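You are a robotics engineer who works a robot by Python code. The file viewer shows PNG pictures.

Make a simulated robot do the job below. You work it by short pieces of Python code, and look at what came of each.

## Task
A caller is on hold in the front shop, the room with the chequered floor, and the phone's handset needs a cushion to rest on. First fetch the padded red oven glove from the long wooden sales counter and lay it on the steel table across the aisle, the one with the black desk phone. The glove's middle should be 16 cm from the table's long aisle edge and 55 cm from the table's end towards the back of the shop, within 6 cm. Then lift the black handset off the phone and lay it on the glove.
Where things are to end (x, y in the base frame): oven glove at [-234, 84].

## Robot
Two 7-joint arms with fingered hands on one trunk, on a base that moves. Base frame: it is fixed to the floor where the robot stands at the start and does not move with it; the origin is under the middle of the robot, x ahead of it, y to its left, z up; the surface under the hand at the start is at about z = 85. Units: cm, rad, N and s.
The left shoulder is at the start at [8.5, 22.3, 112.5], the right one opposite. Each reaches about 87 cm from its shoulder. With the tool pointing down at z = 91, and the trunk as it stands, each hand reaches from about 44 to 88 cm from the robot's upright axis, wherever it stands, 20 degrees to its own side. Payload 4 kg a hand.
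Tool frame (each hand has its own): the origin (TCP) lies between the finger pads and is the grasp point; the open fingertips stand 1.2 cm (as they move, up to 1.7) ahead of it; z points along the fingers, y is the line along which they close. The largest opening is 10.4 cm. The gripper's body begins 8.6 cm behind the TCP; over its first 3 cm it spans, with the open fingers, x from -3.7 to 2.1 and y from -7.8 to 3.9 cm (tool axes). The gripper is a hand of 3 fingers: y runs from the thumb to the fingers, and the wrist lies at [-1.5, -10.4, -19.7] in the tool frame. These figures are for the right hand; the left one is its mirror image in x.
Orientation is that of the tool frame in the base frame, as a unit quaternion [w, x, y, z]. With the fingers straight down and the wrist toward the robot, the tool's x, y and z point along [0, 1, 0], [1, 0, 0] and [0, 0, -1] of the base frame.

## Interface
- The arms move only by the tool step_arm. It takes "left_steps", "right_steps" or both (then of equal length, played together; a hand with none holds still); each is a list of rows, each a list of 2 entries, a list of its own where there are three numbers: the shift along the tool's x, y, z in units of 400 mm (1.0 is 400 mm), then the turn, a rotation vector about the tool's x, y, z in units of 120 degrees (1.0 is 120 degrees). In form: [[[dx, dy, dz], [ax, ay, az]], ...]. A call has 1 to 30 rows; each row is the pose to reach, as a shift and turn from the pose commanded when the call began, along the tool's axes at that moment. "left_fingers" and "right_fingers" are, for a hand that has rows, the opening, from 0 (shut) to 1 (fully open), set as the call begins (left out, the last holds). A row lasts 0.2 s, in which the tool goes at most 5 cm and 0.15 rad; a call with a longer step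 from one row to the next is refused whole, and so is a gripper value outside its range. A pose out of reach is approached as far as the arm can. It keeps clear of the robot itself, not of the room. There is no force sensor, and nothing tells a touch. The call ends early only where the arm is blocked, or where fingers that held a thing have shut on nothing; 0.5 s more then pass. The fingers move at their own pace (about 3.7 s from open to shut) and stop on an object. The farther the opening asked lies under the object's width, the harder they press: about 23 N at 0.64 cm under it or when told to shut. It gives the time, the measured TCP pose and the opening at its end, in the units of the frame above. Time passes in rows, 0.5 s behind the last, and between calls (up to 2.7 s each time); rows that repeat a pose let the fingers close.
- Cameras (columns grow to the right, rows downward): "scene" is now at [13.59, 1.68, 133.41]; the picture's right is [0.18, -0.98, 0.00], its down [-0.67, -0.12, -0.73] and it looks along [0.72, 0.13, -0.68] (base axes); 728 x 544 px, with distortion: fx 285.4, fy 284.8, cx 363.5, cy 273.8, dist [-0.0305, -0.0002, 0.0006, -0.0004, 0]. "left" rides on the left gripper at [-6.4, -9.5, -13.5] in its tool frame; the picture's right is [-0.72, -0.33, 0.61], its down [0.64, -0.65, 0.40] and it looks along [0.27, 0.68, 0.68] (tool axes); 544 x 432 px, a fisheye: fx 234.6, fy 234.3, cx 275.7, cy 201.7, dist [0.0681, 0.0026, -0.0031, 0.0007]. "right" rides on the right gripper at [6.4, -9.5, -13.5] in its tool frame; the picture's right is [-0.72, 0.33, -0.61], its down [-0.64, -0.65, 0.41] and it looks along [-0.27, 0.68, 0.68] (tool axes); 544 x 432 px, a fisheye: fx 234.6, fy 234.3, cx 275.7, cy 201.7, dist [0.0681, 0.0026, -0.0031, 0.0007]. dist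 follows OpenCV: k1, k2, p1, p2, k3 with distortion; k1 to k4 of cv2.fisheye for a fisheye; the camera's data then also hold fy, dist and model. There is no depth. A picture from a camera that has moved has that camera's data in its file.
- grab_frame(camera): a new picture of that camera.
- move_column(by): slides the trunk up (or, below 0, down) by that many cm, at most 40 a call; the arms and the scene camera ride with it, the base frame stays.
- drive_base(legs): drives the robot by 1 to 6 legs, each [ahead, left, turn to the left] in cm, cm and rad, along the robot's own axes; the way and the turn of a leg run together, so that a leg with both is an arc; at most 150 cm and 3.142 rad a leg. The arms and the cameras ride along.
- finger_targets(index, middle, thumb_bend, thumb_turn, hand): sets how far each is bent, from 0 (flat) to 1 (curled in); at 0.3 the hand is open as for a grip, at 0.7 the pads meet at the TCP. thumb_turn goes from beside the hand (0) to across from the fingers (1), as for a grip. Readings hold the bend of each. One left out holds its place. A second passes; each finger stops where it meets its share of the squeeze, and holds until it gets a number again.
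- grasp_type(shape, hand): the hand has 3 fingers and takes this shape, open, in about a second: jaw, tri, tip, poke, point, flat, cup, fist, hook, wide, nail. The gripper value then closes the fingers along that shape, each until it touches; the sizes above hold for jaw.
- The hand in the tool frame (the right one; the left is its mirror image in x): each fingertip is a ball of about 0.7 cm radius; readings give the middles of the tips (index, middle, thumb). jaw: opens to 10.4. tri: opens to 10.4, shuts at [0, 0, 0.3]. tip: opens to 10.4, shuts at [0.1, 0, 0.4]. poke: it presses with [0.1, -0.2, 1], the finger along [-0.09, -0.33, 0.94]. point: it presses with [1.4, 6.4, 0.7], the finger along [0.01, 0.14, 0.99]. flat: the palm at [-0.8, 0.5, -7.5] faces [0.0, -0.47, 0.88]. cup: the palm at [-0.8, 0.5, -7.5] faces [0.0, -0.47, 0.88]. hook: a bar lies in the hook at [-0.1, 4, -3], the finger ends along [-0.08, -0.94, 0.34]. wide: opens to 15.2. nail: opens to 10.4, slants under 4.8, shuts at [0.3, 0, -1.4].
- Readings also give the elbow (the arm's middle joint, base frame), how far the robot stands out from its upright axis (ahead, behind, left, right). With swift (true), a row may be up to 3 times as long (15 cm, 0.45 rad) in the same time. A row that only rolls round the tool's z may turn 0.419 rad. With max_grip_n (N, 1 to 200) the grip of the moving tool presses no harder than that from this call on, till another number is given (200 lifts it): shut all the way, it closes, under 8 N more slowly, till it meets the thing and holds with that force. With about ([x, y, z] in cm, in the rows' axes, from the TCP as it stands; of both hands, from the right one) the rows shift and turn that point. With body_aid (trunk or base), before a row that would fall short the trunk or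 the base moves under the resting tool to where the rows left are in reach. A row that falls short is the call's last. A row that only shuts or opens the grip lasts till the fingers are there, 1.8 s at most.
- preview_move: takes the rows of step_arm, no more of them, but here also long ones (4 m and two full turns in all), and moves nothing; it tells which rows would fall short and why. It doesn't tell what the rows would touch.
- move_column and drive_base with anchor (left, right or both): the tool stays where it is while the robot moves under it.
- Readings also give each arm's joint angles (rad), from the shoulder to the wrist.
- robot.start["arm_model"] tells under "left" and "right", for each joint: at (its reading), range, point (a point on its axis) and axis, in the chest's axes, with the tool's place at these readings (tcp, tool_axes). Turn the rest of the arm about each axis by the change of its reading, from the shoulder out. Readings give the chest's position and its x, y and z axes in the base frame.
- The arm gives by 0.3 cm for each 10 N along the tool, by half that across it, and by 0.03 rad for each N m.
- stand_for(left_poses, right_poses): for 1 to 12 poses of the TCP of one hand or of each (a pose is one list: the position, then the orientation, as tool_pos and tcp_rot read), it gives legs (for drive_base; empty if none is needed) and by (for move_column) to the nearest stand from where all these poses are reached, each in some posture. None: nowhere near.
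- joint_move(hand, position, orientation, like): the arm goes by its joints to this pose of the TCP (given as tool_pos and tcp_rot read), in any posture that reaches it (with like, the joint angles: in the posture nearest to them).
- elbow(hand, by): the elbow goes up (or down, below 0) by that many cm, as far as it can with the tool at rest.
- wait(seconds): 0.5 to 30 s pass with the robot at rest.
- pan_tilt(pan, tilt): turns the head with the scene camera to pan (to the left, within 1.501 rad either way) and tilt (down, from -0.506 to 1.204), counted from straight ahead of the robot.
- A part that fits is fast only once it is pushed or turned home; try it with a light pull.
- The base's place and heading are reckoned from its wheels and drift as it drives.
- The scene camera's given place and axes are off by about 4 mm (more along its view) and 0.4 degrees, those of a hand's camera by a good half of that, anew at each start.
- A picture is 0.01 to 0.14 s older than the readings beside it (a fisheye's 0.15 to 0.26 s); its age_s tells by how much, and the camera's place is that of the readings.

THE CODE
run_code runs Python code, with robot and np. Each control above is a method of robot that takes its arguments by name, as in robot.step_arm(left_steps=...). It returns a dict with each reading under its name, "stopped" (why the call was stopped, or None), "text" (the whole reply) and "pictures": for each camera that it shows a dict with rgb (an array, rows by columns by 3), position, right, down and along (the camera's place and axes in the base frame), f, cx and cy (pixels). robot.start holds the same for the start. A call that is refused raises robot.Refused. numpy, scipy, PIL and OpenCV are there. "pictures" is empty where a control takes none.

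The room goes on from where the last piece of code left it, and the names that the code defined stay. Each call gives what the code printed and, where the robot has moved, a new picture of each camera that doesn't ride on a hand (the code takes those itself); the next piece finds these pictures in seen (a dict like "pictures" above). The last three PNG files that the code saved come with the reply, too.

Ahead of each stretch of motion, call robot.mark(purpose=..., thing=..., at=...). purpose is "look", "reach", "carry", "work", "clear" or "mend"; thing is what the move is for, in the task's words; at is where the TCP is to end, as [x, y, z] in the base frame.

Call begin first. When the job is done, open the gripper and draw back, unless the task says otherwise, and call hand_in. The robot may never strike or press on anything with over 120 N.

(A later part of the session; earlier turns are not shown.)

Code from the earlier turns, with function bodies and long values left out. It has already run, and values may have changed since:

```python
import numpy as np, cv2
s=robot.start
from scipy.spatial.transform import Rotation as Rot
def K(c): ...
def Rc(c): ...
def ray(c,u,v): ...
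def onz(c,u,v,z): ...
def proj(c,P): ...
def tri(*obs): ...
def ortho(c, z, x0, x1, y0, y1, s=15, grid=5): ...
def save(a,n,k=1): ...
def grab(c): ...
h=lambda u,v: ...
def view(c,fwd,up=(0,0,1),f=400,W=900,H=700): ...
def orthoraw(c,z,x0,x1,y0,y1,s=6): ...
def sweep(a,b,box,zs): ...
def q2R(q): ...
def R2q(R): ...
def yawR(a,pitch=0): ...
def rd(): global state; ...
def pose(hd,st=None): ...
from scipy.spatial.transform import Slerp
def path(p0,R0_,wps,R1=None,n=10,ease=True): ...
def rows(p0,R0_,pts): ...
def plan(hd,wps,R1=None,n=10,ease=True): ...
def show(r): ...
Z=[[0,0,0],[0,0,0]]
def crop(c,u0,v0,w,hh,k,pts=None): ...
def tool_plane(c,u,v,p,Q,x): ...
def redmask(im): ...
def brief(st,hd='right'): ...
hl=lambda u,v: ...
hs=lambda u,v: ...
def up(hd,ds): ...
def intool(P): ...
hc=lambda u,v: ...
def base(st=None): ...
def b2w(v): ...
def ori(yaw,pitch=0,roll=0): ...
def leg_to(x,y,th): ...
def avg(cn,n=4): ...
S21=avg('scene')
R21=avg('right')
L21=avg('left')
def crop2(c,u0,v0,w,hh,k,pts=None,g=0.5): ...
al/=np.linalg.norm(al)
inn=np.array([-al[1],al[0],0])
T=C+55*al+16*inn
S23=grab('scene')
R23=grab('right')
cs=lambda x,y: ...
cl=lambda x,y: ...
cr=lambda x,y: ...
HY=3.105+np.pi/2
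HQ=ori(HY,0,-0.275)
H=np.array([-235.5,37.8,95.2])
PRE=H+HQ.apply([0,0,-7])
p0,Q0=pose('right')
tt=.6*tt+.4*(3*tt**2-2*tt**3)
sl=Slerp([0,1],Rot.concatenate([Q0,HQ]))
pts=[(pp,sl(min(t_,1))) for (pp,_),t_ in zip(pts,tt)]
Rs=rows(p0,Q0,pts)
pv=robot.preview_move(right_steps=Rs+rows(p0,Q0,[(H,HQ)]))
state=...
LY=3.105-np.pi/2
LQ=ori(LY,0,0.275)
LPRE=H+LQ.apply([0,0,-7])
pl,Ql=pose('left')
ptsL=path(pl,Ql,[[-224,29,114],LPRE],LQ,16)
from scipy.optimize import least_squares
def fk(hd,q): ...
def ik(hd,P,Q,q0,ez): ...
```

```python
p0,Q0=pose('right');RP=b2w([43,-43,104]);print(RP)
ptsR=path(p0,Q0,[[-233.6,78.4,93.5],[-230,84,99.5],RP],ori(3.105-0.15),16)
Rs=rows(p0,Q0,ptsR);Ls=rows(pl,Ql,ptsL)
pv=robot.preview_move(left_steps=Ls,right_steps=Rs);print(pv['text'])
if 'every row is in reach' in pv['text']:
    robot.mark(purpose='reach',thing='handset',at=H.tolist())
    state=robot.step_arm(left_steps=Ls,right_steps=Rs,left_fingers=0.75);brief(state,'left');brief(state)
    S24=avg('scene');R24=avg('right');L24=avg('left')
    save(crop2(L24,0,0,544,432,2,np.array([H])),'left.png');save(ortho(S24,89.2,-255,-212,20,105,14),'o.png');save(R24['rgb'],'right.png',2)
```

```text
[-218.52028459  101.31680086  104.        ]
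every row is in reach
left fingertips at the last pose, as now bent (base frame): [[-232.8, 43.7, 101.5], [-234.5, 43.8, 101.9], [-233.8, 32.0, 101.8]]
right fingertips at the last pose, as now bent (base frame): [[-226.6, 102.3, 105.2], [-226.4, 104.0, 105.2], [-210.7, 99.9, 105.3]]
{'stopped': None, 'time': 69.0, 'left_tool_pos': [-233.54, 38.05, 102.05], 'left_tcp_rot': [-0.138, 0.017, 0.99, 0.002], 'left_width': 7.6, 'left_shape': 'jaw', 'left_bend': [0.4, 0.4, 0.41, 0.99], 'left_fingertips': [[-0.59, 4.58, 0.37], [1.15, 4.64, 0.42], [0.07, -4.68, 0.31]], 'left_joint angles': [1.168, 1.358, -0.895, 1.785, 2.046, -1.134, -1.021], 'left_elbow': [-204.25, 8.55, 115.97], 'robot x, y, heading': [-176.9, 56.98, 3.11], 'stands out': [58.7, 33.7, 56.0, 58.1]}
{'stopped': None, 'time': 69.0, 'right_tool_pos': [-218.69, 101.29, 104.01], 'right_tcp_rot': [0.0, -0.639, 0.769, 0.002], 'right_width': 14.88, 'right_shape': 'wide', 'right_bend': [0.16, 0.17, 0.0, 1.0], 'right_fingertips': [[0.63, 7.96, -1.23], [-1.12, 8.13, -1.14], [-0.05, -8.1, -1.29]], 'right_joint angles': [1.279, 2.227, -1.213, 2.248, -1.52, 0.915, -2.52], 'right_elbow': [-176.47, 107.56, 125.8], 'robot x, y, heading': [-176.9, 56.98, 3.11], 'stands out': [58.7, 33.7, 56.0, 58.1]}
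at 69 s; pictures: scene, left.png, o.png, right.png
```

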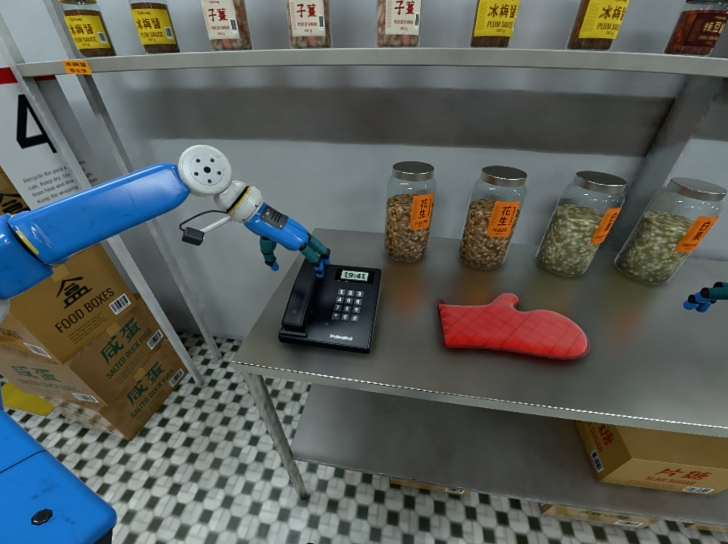

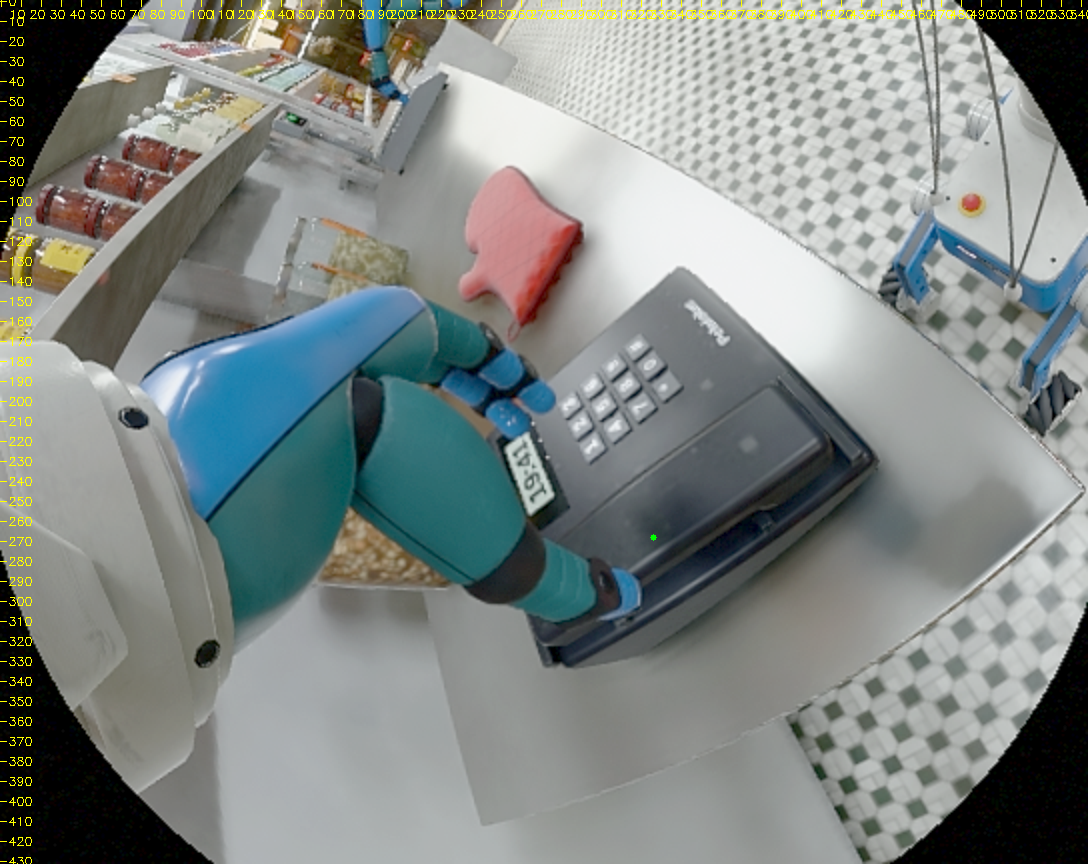

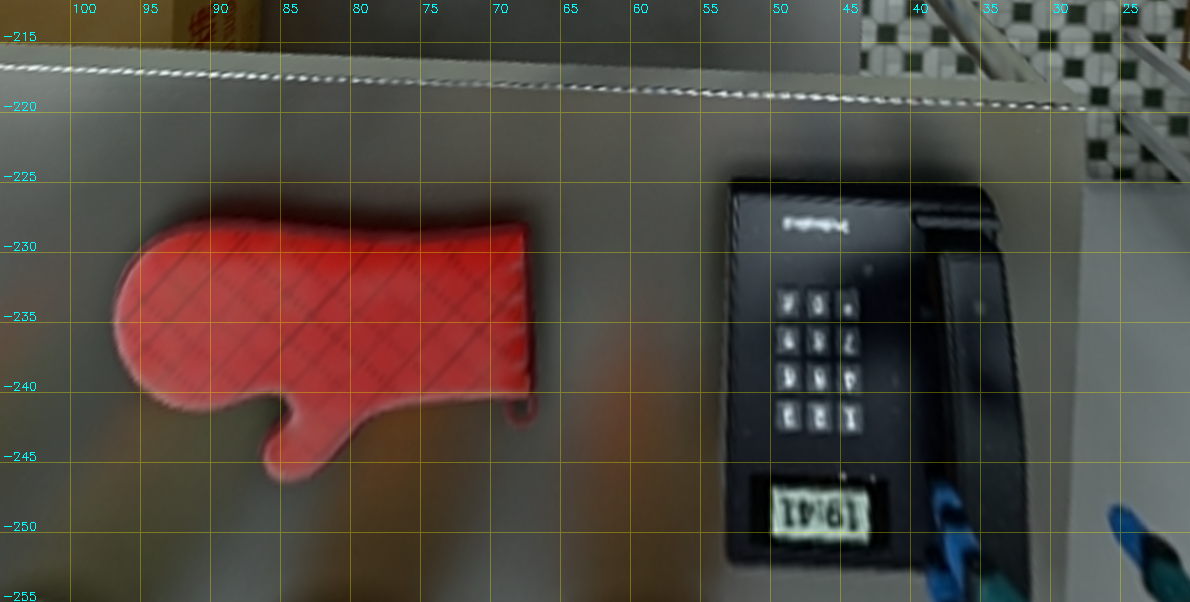

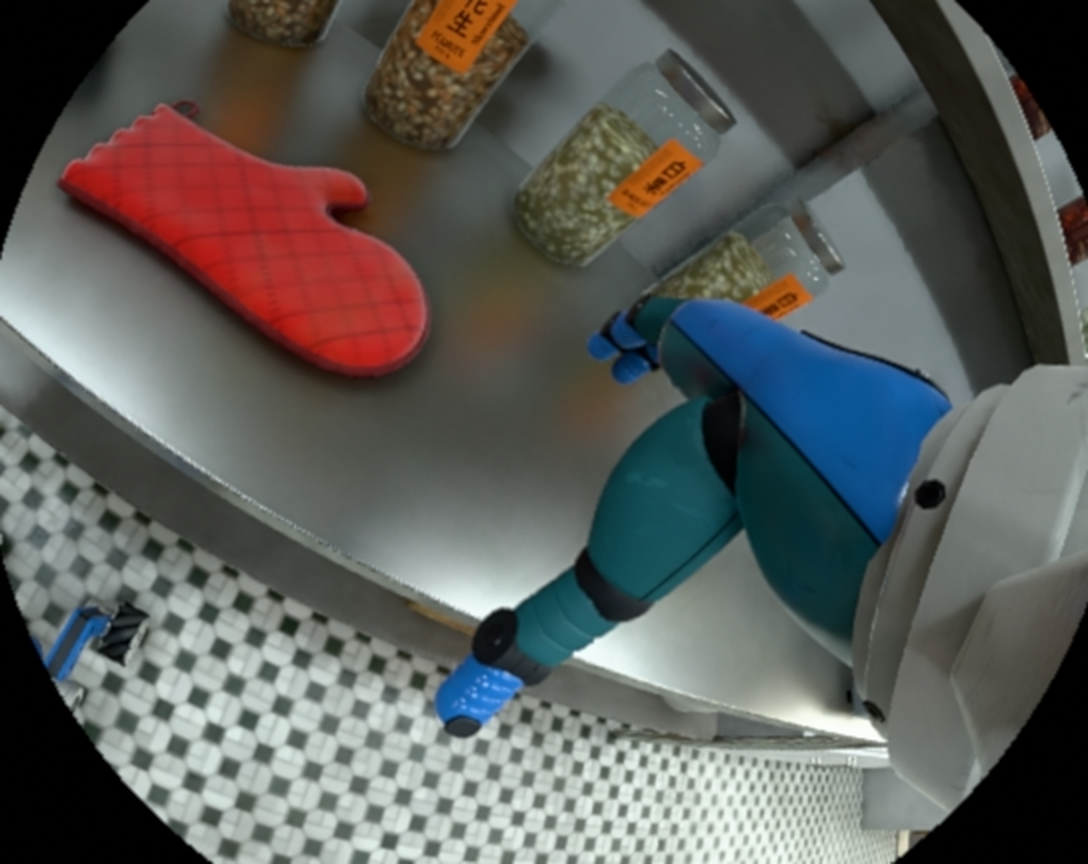

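```python
for n,o in dict(spot=[cs(598,570),cl(474,611),(L24,*h(749,443))],FL=[cs(503,668),cl(487,727),(L24,*h(828,440))],FR=[cs(662,680),cl(590,635),(L24,*h(779,380))],ks=[cs(931,601),cl(622,446),(L24,*h(664,388))],bs2=[cs(856,668),cl(630,526),(L24,*h(707,384))],corner=[(S21,*h(462,723)),(L21,391.5,233.5),(L24,*h(1084,488))]).items(): print(n,tri(*o),tri(o[1],o[2]))
def planeimg(c,O,ax,ay,w,hh,s=40):
    U,V=np.meshgrid(np.arange(-w,w,1/s),np.arange(hh,-hh,-1/s));P=O+U.reshape(-1,1)*ax+V.reshape(-1,1)*ay
    uv=proj(c,P).astype(np.float32).reshape(U.shape+(2,));im=cv2.remap((255*(c['rgb']/255.)**.5).astype(np.uint8),uv[...,0],uv[...,1],cv2.INTER_CUBIC)
    for i in range(-int(w),int(w)+1):
        for j in range(-int(hh),int(hh)+1): cv2.circle(im,(int((i+w)*s),int((hh-j)*s)),4 if i==j==0 else 1,(255,255,0),-1)
    return im
save(np.concatenate([planeimg(L24,H-2.15*al,-inn,np.array([0,0,1.]),13,7),planeimg(L24,H+LQ.apply([0,0,-1]),-LQ.apply([1,0,0]),al,13,6),planeimg(S21,H+LQ.apply([0,0,-1]),-LQ.apply([1,0,0]),al,13,5)],0),'c.png')
```

```text
spot (array([-229.07,   37.54,   94.89]), [0.39, 0.55, 0.24]) (array([-228.42,   36.81,   96.74]), [0.05, 0.05])
FL (array([-226.82,   35.58,   93.47]), [0.35, 0.6, 0.3]) (array([-226.27,   34.92,   95.51]), [0.0, 0.0])
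FR (array([-226.62,   39.48,   93.59]), [0.3, 0.61, 0.45]) (array([-226.04,   38.53,   95.49]), [0.22, 0.22])
ks (array([-231.3 ,   45.29,   92.57]), [0.41, 0.49, 0.18]) (array([-230.87,   44.56,   93.83]), [0.15, 0.15])
bs2 (array([-229.5 ,   43.64,   91.77]), [0.4, 0.56, 0.23]) (array([-229.  ,   42.77,   93.37]), [0.14, 0.14])
corner (array([-220.55,   26.77,   88.39]), [0.39, 0.59, 0.3]) (array([-220.6 ,   26.79,   89.69]), [0.28, 0.28])
at 69 s; pictures: c.png
```

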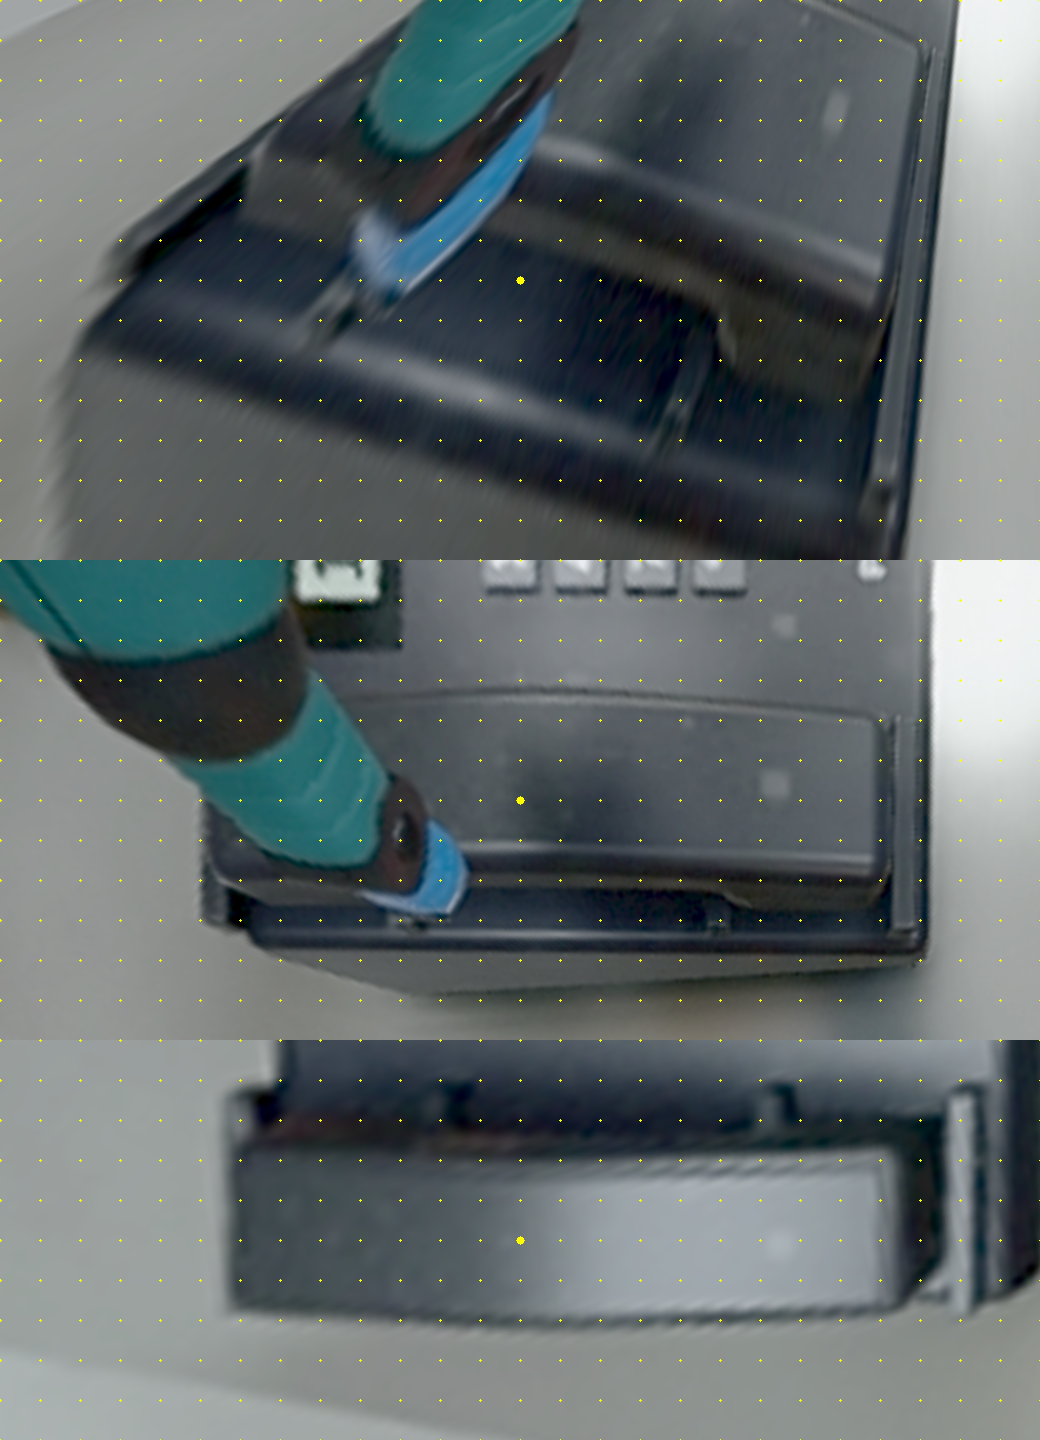

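```python
p,Q=pose('left');t=p+Q.apply(state['left_fingertips'])
L25=avg('left');print(L24['position'],L25['position'],Q.inv().apply(L25['position']-p))
print('ks R-L',tri(cr(374,82),(L24,*h(664,388))),'S-L',tri(cs(931,601),(L24,*h(664,388))))
print('kh R-L',tri(cr(448,208),(L24,*h(636,346))),'S-L',tri(cs(1081,623),(L24,*h(636,346))))
print('spot S-L',tri(cs(598,570),(L24,*h(749,443))),'FL',tri(cs(503,668),(L24,*h(828,440))),'FR',tri(cs(662,680),(L24,*h(779,380))))
print('corner S-L',tri((S21,*h(462,723)),(L24,*h(1084,488))),'back corner',tri((S21,*h(630,456)),(L24,*h(481,826))))
print('glove cuff corner R-L',tri((R24,*h(58,184)),(L24,*h(581,222))),'S-R',tri((R24,*h(58,184)),(S24,445,345)))
save(np.concatenate([crop2(L24,220,160,130,170,5,t),crop2(L25,220,160,130,170,5,t)],1),'c.png');save(crop2(S24,250,230,100,120,7,t),'d.png')
```

```text
[-223.86   28.14  113.3 ] [-223.86   28.14  113.3 ] [ -6.55734034  -9.58107039 -13.55276274]
ks R-L (array([-231.4 ,   45.76,   92.26]), [0.1, 0.1]) S-L (array([-231.07,   45.38,   92.46]), [0.18, 0.18])
kh R-L (array([-231.  ,   49.82,   92.26]), [0.08, 0.08]) S-L (array([-230.67,   49.3 ,   92.56]), [0.17, 0.17])
spot S-L (array([-228.82,   37.68,   94.77]), [0.14, 0.14]) FL (array([-226.55,   35.73,   93.31]), [0.03, 0.03]) FR (array([-226.33,   39.63,   93.42]), [0.19, 0.19])
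corner S-L (array([-220.27,   26.9 ,   88.22]), [0.14, 0.14]) back corner (array([-273.19,   29.38,   89.11]), [0.23, 0.23])
glove cuff corner R-L (array([-227.55,   68.3 ,   89.89]), [0.08, 0.08]) S-R (array([-228.26,   67.54,   89.18]), [0.15, 0.15])
at 69 s; pictures: c.png, d.png
```

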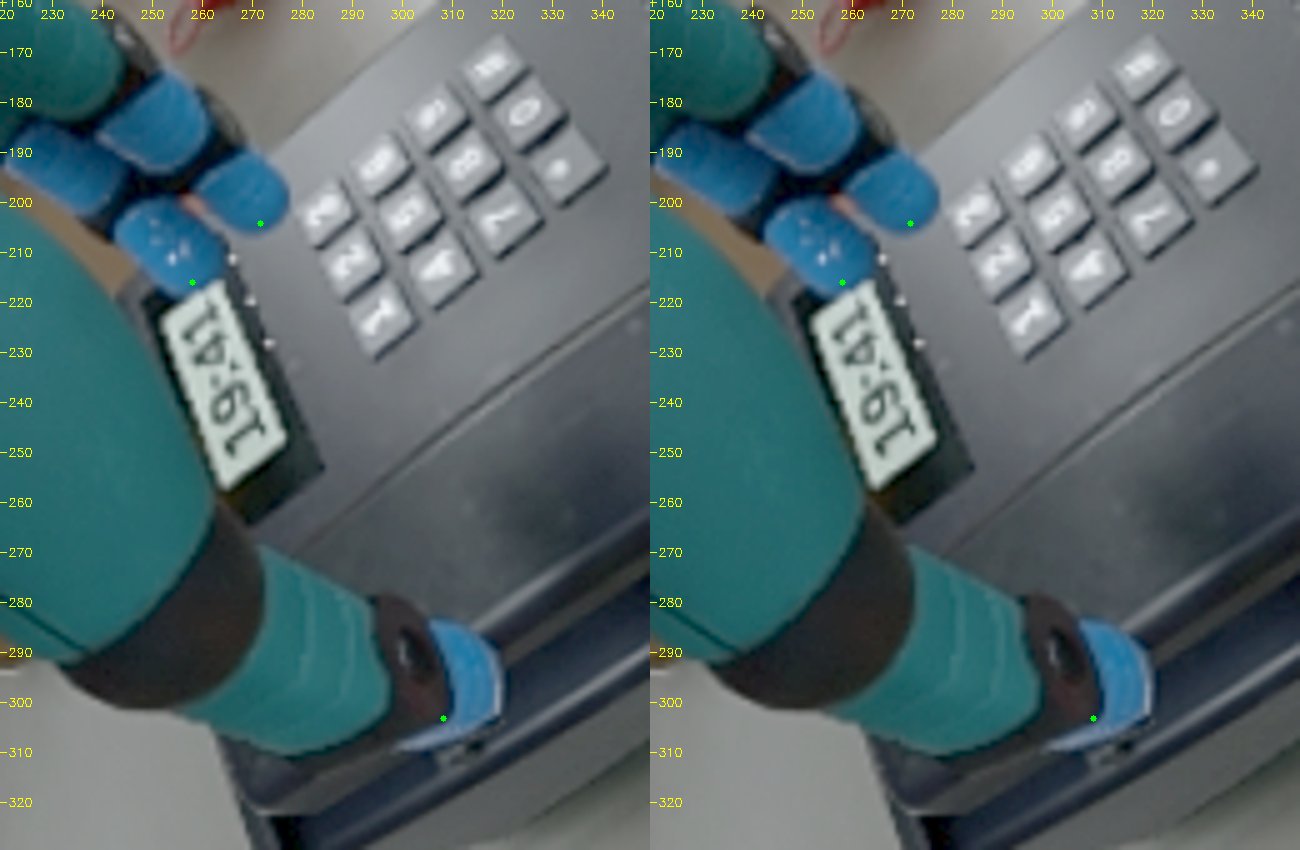

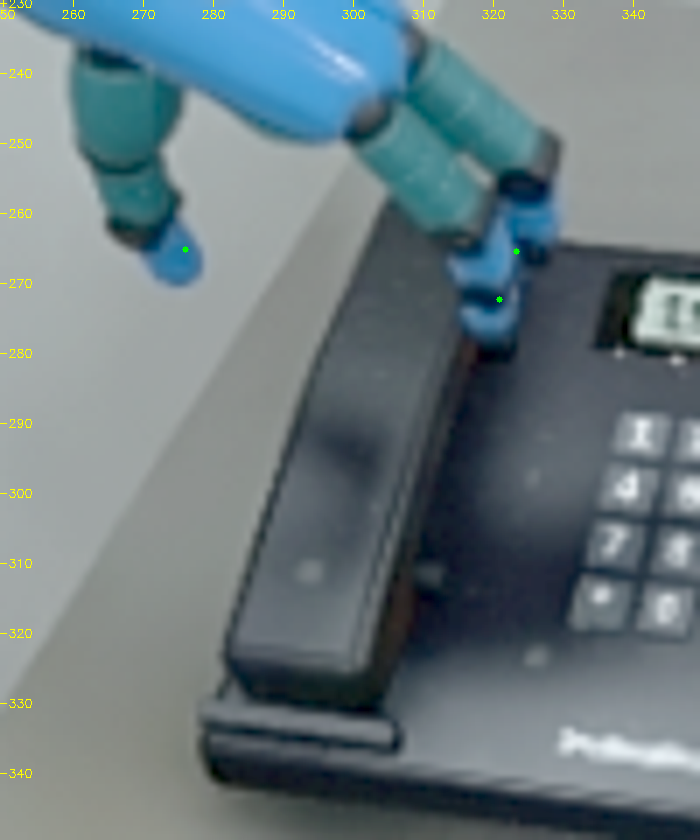

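```python
H=np.array([-234.5,38.1,95.75])
robot.mark(purpose='reach',thing='handset',at=H.tolist())
state=robot.step_arm(left_steps=plan('left',[H],LQ,6),left_fingers=0.68);brief(state,'left')
L26=grab('left');S26=grab('scene')
d=np.abs(S26['rgb'][305:355,275:375].astype(float)-S24['rgb'][305:355,275:375]).mean();print('phone diff',d)
if not state['stopped'] and np.linalg.norm(pose('left')[0]-H)<0.6 and d<10:
    state=robot.step_arm(left_steps=[Z],left_fingers=0.0);brief(state,'left')
L27=avg('left');S27=avg('scene');R27=grab('right')
p,Q=pose('left');t=p+Q.apply(state['left_fingertips']);print(t)
save(np.concatenate([crop2(L26,150,100,330,300,2),crop2(L27,150,100,330,300,2)],1),'c.png');save(crop2(S27,250,240,140,120,7),'d.png')
```

```text
{'stopped': None, 'time': 70.6, 'left_tool_pos': [-234.42, 37.85, 95.63], 'left_tcp_rot': [-0.136, 0.021, 0.99, 0.003], 'left_width': 6.84, 'left_shape': 'jaw', 'left_bend': [0.43, 0.43, 0.44, 0.99], 'left_fingertips': [[-0.6, 4.24, 0.37], [1.12, 4.17, 0.37], [0.04, -4.24, 0.3]], 'left_joint angles': [1.066, 1.302, -0.925, 1.765, 1.979, -1.052, -1.086], 'left_elbow': [-204.85, 8.79, 113.24], 'robot x, y, heading': [-176.9, 56.98, 3.11], 'stands out': [59.9, 33.7, 55.8, 58.2]}
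phone diff 7.369066666666667
{'stopped': None, 'time': 72.6, 'left_tool_pos': [-234.46, 37.79, 95.6], 'left_tcp_rot': [-0.136, 0.021, 0.99, 0.003], 'left_width': 3.43, 'left_shape': 'jaw', 'left_bend': [0.59, 0.58, 0.55, 1.0], 'left_fingertips': [[-0.65, 2.19, 0.31], [1.12, 2.27, 0.45], [0.02, -2.72, 0.27]], 'left_joint angles': [1.065, 1.304, -0.925, 1.766, 1.981, -1.052, -1.087], 'left_elbow': [-204.43, 8.67, 113.08], 'robot x, y, heading': [-176.9, 56.97, 3.11], 'stands out': [59.8, 33.7, 55.9, 58.1]}
[[-233.82522312   39.95512079   95.12670273]
 [-235.56244475   40.10890273   95.46921131]
 [-234.66741001   35.07641544   95.34477476]]
at 73 s; pictures: scene, c.png, d.png
```

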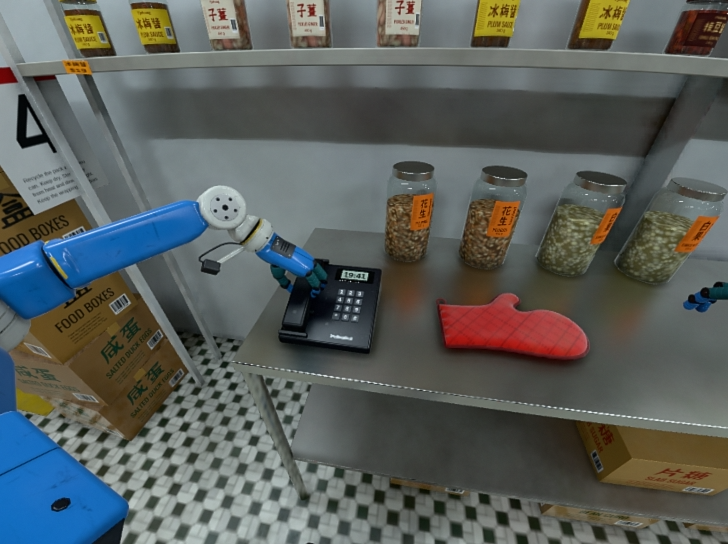

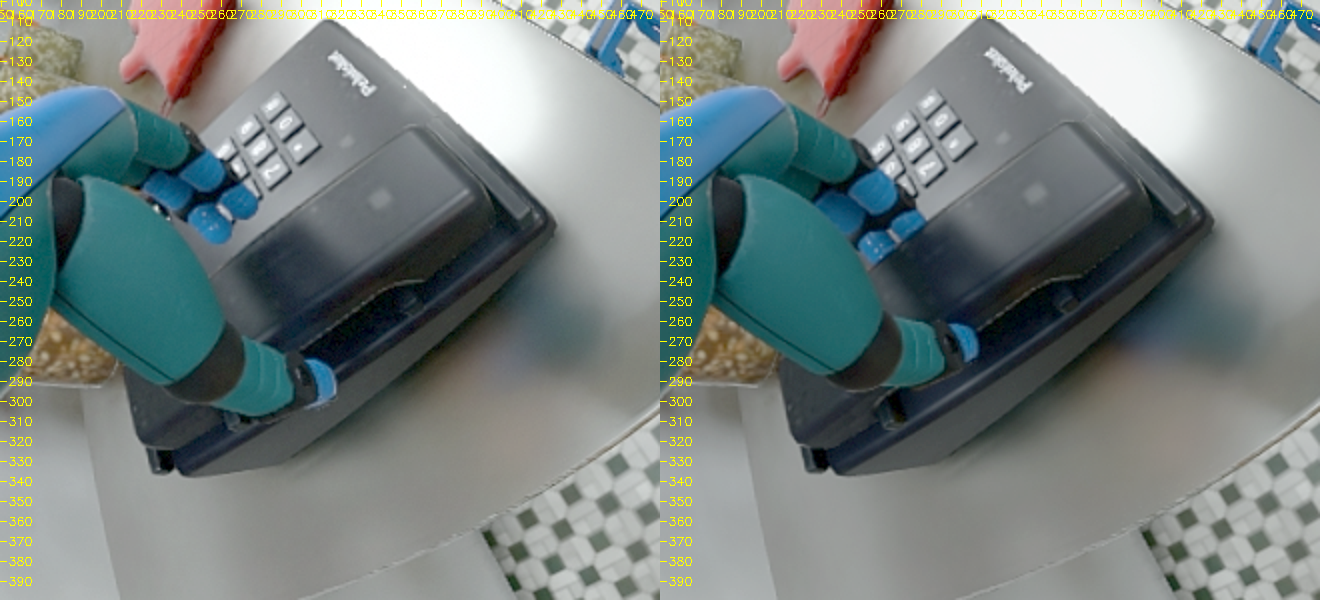

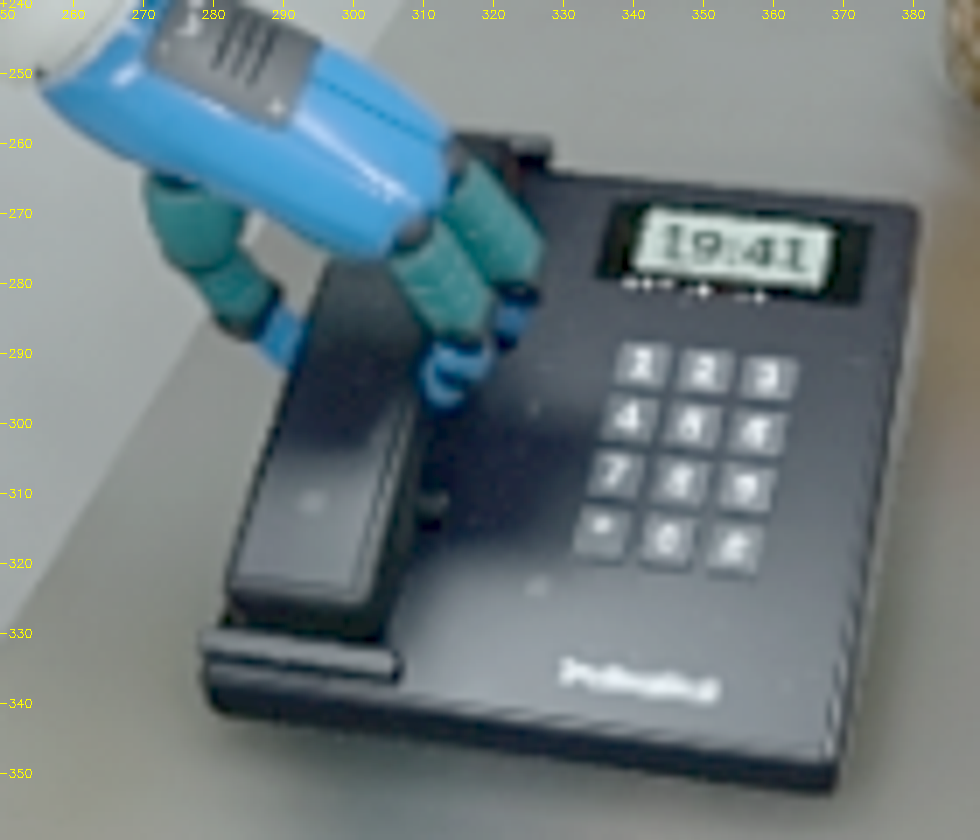

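```python
p,Q=pose('left');UP=p+Q.apply([0,0,-6.5])
D=np.array([-234.4,82.5,93.3]);DQ=ori(3.105-0.03)
a_=path(p,Q,[UP],None,6);b_=path(UP,Q,[[-232.8,50,103],[-233.8,72,100.5],D+[0,0,3]],DQ,18)
pv=robot.preview_move(left_steps=rows(p,Q,a_+b_+[(D,DQ)]));print(pv['text'])
robot.mark(purpose='carry',thing='handset',at=D.tolist())
state=robot.step_arm(left_steps=rows(p,Q,a_));brief(state,'left')
L28=avg('left');S28=avg('scene');R28=grab('right')
save(np.concatenate([crop2(L27,150,100,330,300,2),crop2(L28,150,100,330,300,2)],1),'c.png');save(crop2(S28,240,220,150,140,7),'d.png')
```

```text
every row is in reach
left fingertips at the last pose, as now bent (base frame): [[-236.7, 83.4, 93.2], [-237.0, 81.7, 93.1], [-231.9, 82.5, 93.2]]
{'stopped': None, 'time': 74.2, 'left_tool_pos': [-232.62, 37.94, 102.0], 'left_tcp_rot': [-0.136, 0.021, 0.99, 0.003], 'left_width': 3.25, 'left_shape': 'jaw', 'left_bend': [0.59, 0.58, 0.55, 1.0], 'left_fingertips': [[-0.65, 2.19, 0.31], [1.19, 2.28, 0.31], [-0.01, -2.63, 0.41]], 'left_joint angles': [1.175, 1.381, -0.899, 1.812, 2.065, -1.133, -1.019], 'left_elbow': [-203.63, 8.39, 116.15], 'robot x, y, heading': [-176.9, 56.98, 3.11], 'stands out': [58.0, 33.7, 56.2, 58.2]}
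at 74 s; pictures: scene, c.png, d.png
```

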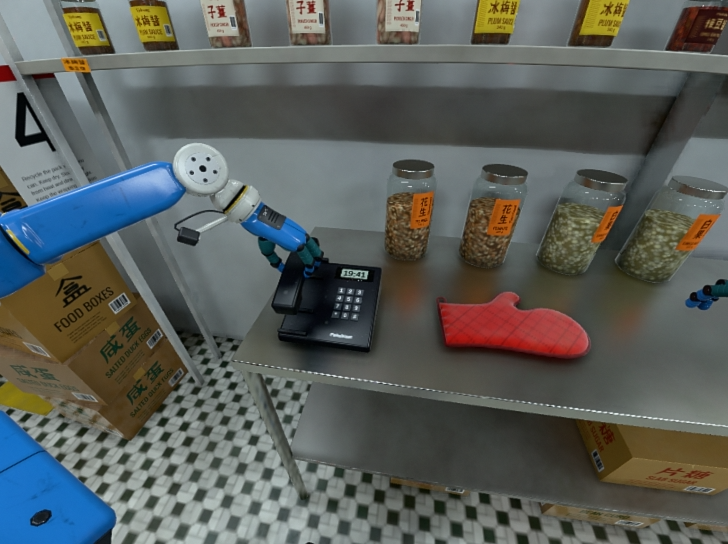

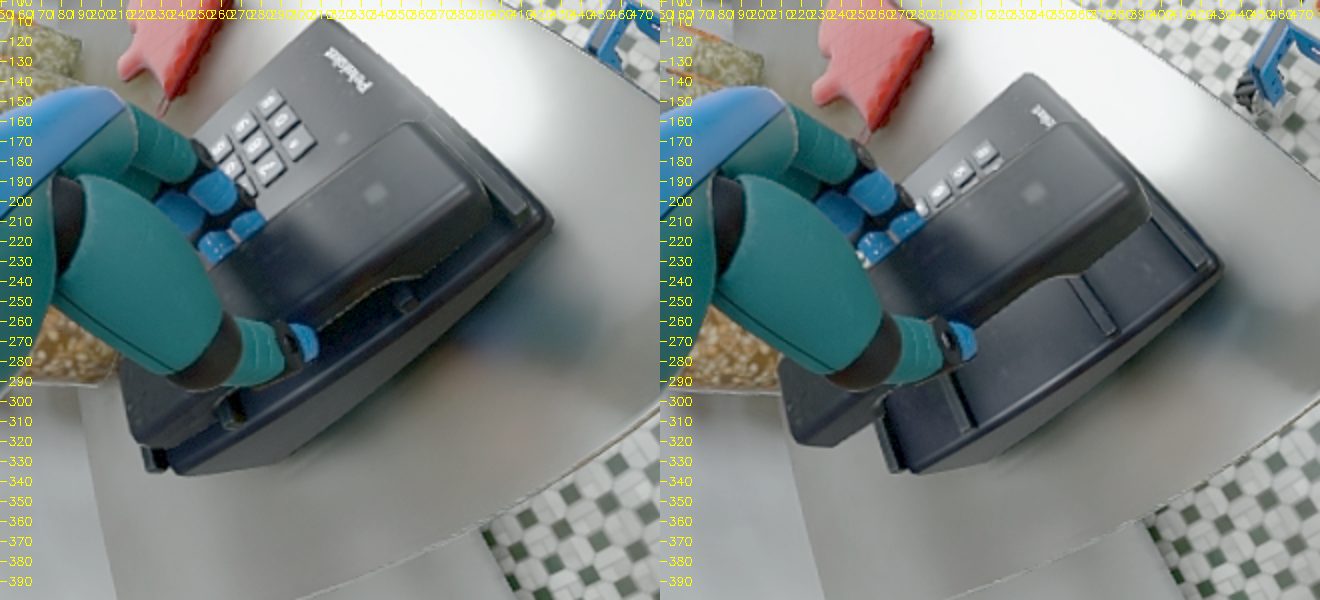

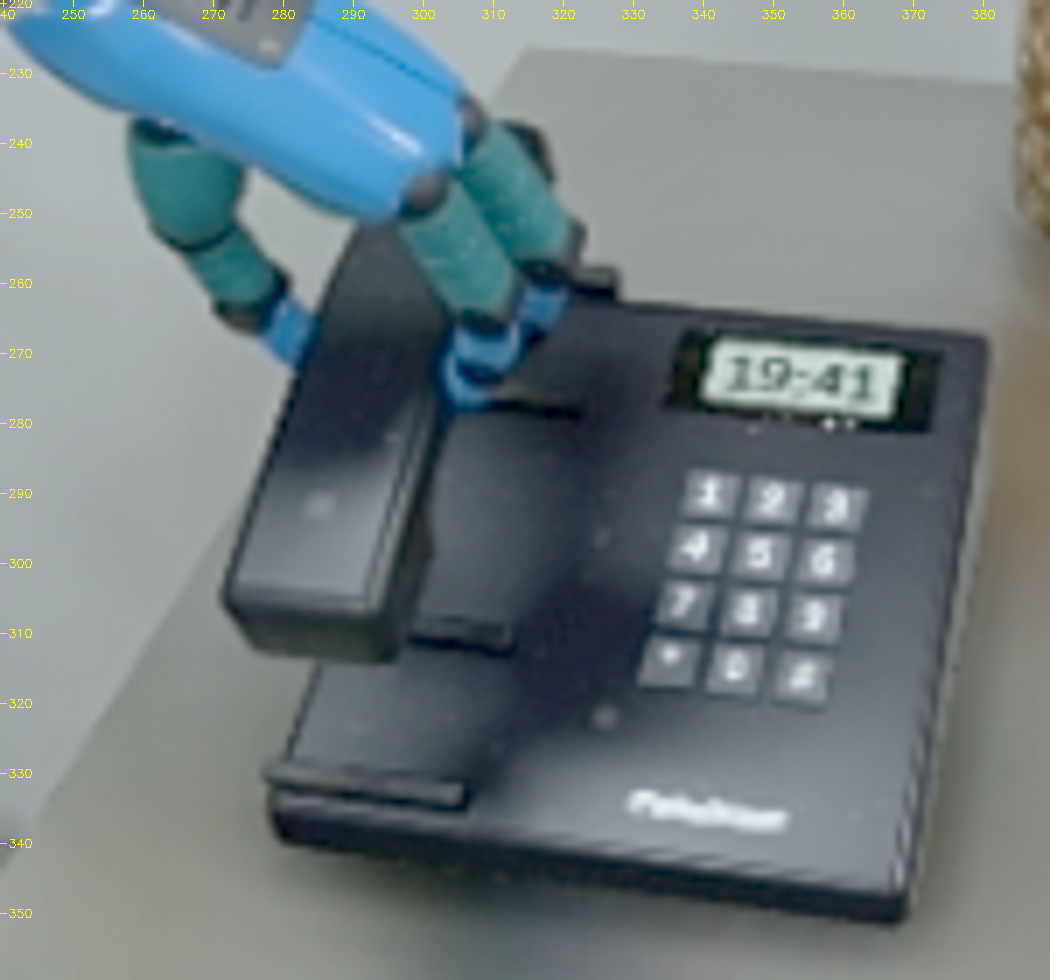

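```python
Ls=plan('left',[[-232.8,50,103],[-233.8,72,100.5],D+[0,0,2.2]],DQ,18)
state=robot.step_arm(left_steps=Ls);brief(state,'left')
L29=avg('left');S29=avg('scene');R29=avg('right')
save(crop2(L29,120,60,400,360,3),'c.png');save(crop2(R29,10,10,240,200,5),'d.png')
```

```text
{'stopped': None, 'time': 78.3, 'left_tool_pos': [-234.72, 82.64, 95.39], 'left_tcp_rot': [-0.002, -0.683, 0.731, 0.001], 'left_width': 3.26, 'left_shape': 'jaw', 'left_bend': [0.59, 0.58, 0.55, 1.0], 'left_fingertips': [[-0.65, 2.19, 0.31], [1.04, 2.31, 0.4], [0.1, -2.55, 0.26]], 'left_joint angles': [1.737, 0.017, -1.309, 1.051, 1.028, -1.401, 1.395], 'left_elbow': [-215.42, 49.1, 116.24], 'robot x, y, heading': [-176.9, 56.98, 3.11], 'stands out': [64.7, 33.6, 31.2, 58.5]}
at 78 s; pictures: scene, c.png, d.png
```

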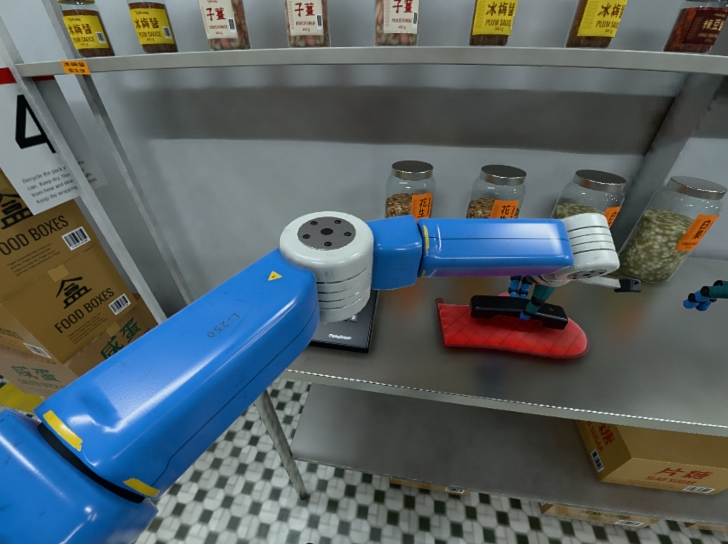

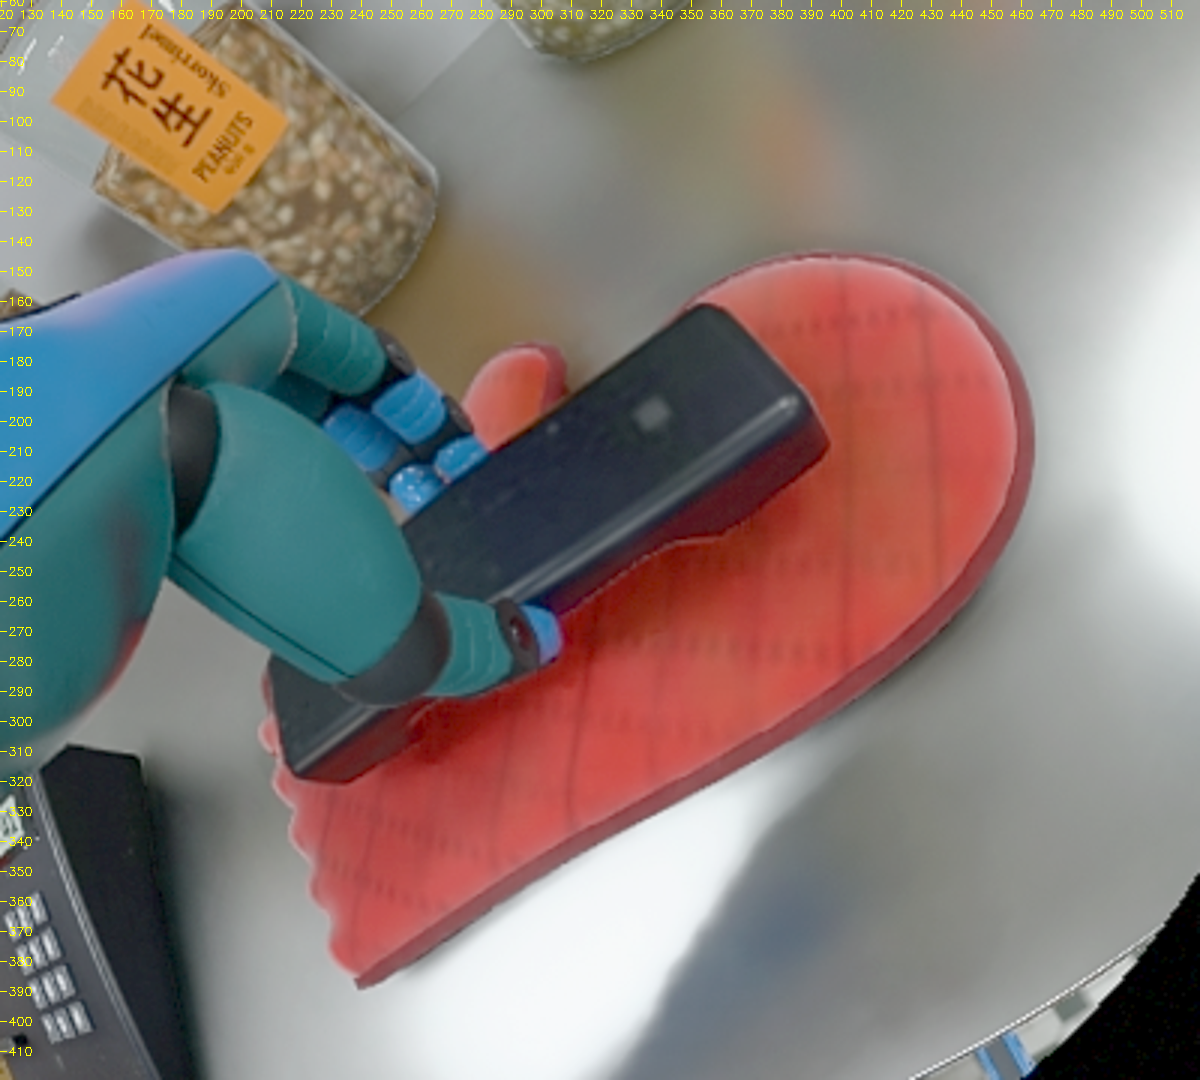

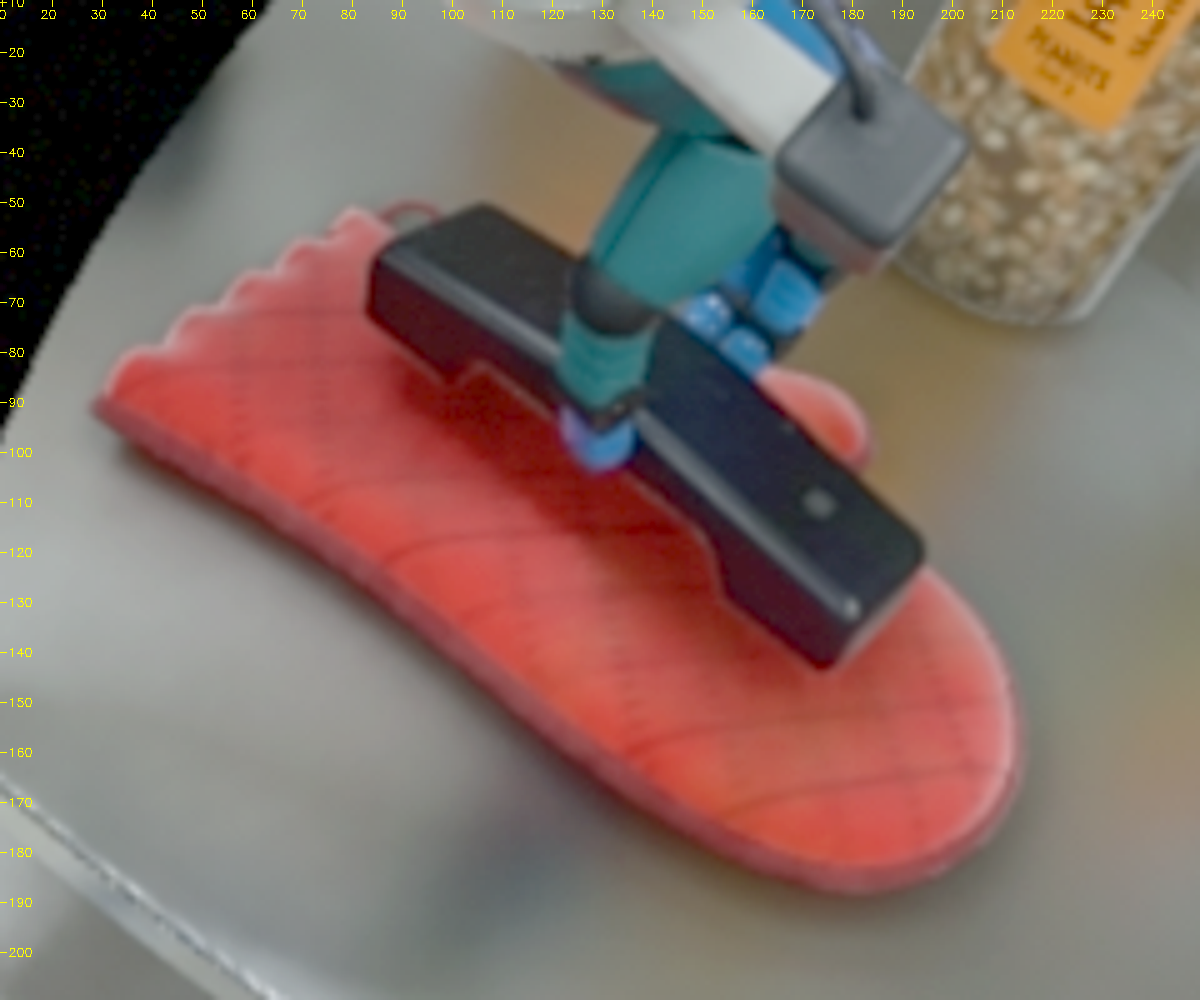

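```python
l9=lambda x,y:(L29,120+x/3-.5,60+y/3-.5);r9=lambda x,y:(R29,10+x/5-.5,10+y/5-.5)
print('bottom mitt end',tri(l9(828,452),r9(822,670)),'cuff end',tri(l9(347,783),r9(368,315)))
print('spot',tri(l9(652,413),r9(818,503)),'seam',tri(l9(356,988),r9(92,405)))
zz=np.arange(87,94,.1)
for box in [(-232.5,-229.5,72,92),(-232.5,-229.5,84,93),(-234,-230,69,75)]: print(box,sweep(L29,R29,box,zz),sweep(S29,R29,box,zz),sweep(R23,R29,box,zz))
print('top',sweep(S24,R24,(-238,-231,72,92),zz),sweep(R23,R24,(-238,-231,70,78),zz))
p,Q=pose('left')
for n,(x,y) in dict(mitt=(828,452),cuff=(347,783)).items():
    c,u,v=l9(x,y);o=Q.inv().apply(c['position']-p);d=Q.inv().apply(ray(c,u,v));print(n,[(o+d*(yy-o[1])/d[1]).round(2) for yy in (-1.8,-2.1)])
save(crop2(S29,425,270,180,100,7),'c.png')
```

```text
bottom mitt end (array([-232.37,   90.4 ,   92.14]), [0.05, 0.05]) cuff end (array([-233.84,   73.09,   92.39]), [0.1, 0.1])
spot (array([-235.13,   87.78,   94.65]), [0.11, 0.11]) seam (array([-228.42,   67.18,   89.06]), [0.17, 0.17])
(-232.5, -229.5, 72, 92) (np.float64(90.2), np.float64(0.89)) (np.float64(90.3), np.float64(0.91)) (np.float64(87.0), np.float64(0.62))
(-232.5, -229.5, 84, 93) (np.float64(90.0), np.float64(0.95)) (np.float64(90.4), np.float64(0.93)) (np.float64(87.0), np.float64(0.47))
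(-234, -230, 69, 75) (np.float64(90.0), np.float64(0.84)) (np.float64(87.0), np.float64(0.91)) (np.float64(87.0), np.float64(0.61))
top (np.float64(90.4), np.float64(0.94)) (np.float64(90.8), np.float64(0.61))
mitt [array([-7.95, -1.8 ,  3.22]), array([-7.88, -2.1 ,  2.57])]
cuff [array([ 8.98, -1.8 ,  2.37]), array([ 8.38, -2.1 ,  1.76])]
at 78 s; pictures: c.png
```

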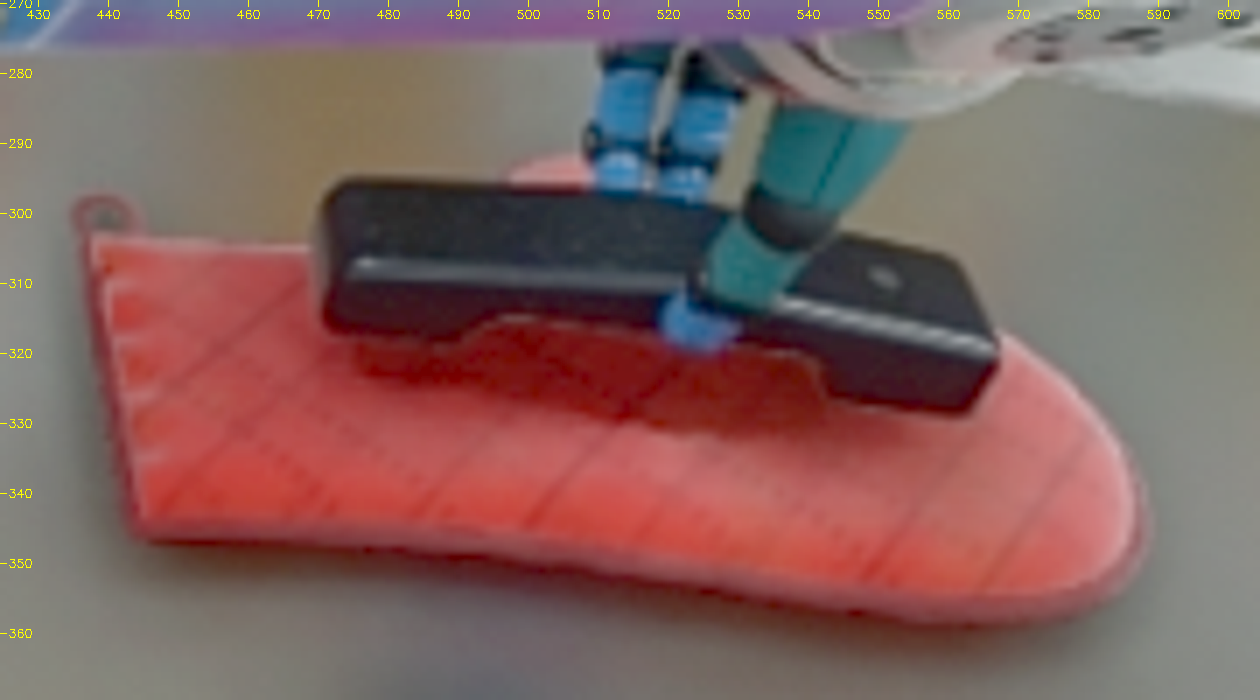

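```python
p,Q=pose('left');D2=p+[0.45,0,-2.15]
robot.mark(purpose='carry',thing='handset',at=D2.tolist())
state=robot.step_arm(left_steps=plan('left',[D2],Rot.from_euler('z',0.04)*Q,4));brief(state,'left')
L30=grab('left');R30=grab('right')
assert not state['stopped']
robot.mark(purpose='clear',thing='handset',at=[-222,66,108])
state=robot.step_arm(left_steps=[Z],left_fingers=0.72);brief(state,'left')
L31=grab('left');R31=grab('right');S31=grab('scene')
save(np.concatenate([crop2(c,10,10,240,200,3) for c in (R30,R31)],1),'d.png');save(np.concatenate([crop2(c,120,60,400,360,2) for c in (L30,L31)],1),'c.png')
```

```text
{'stopped': None, 'time': 79.6, 'left_tool_pos': [-234.29, 82.46, 93.55], 'left_tcp_rot': [0.0, -0.699, 0.715, 0.003], 'left_width': 3.24, 'left_shape': 'jaw', 'left_bend': [0.59, 0.58, 0.55, 1.0], 'left_fingertips': [[-0.65, 2.19, 0.31], [1.04, 2.31, 0.4], [0.1, -2.55, 0.26]], 'left_joint angles': [1.709, -0.002, -1.328, 1.051, 1.0, -1.408, 1.457], 'left_elbow': [-215.35, 49.37, 115.0], 'robot x, y, heading': [-176.9, 56.98, 3.11], 'stands out': [64.2, 33.6, 31.2, 58.4]}
{'stopped': None, 'time': 81.3, 'left_tool_pos': [-234.23, 82.49, 93.52], 'left_tcp_rot': [0.0, -0.699, 0.715, 0.002], 'left_width': 7.39, 'left_shape': 'jaw', 'left_bend': [0.41, 0.42, 0.42, 0.99], 'left_fingertips': [[-0.6, 4.33, 0.41], [1.12, 4.42, 0.43], [-0.03, -4.53, 0.26]], 'left_joint angles': [1.705, 0.0, -1.328, 1.056, 0.998, -1.408, 1.459], 'left_elbow': [-215.37, 49.22, 114.79], 'robot x, y, heading': [-176.9, 56.98, 3.11], 'stands out': [65.3, 33.6, 31.2, 58.5]}
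at 81 s; pictures: scene, d.png, c.png
```

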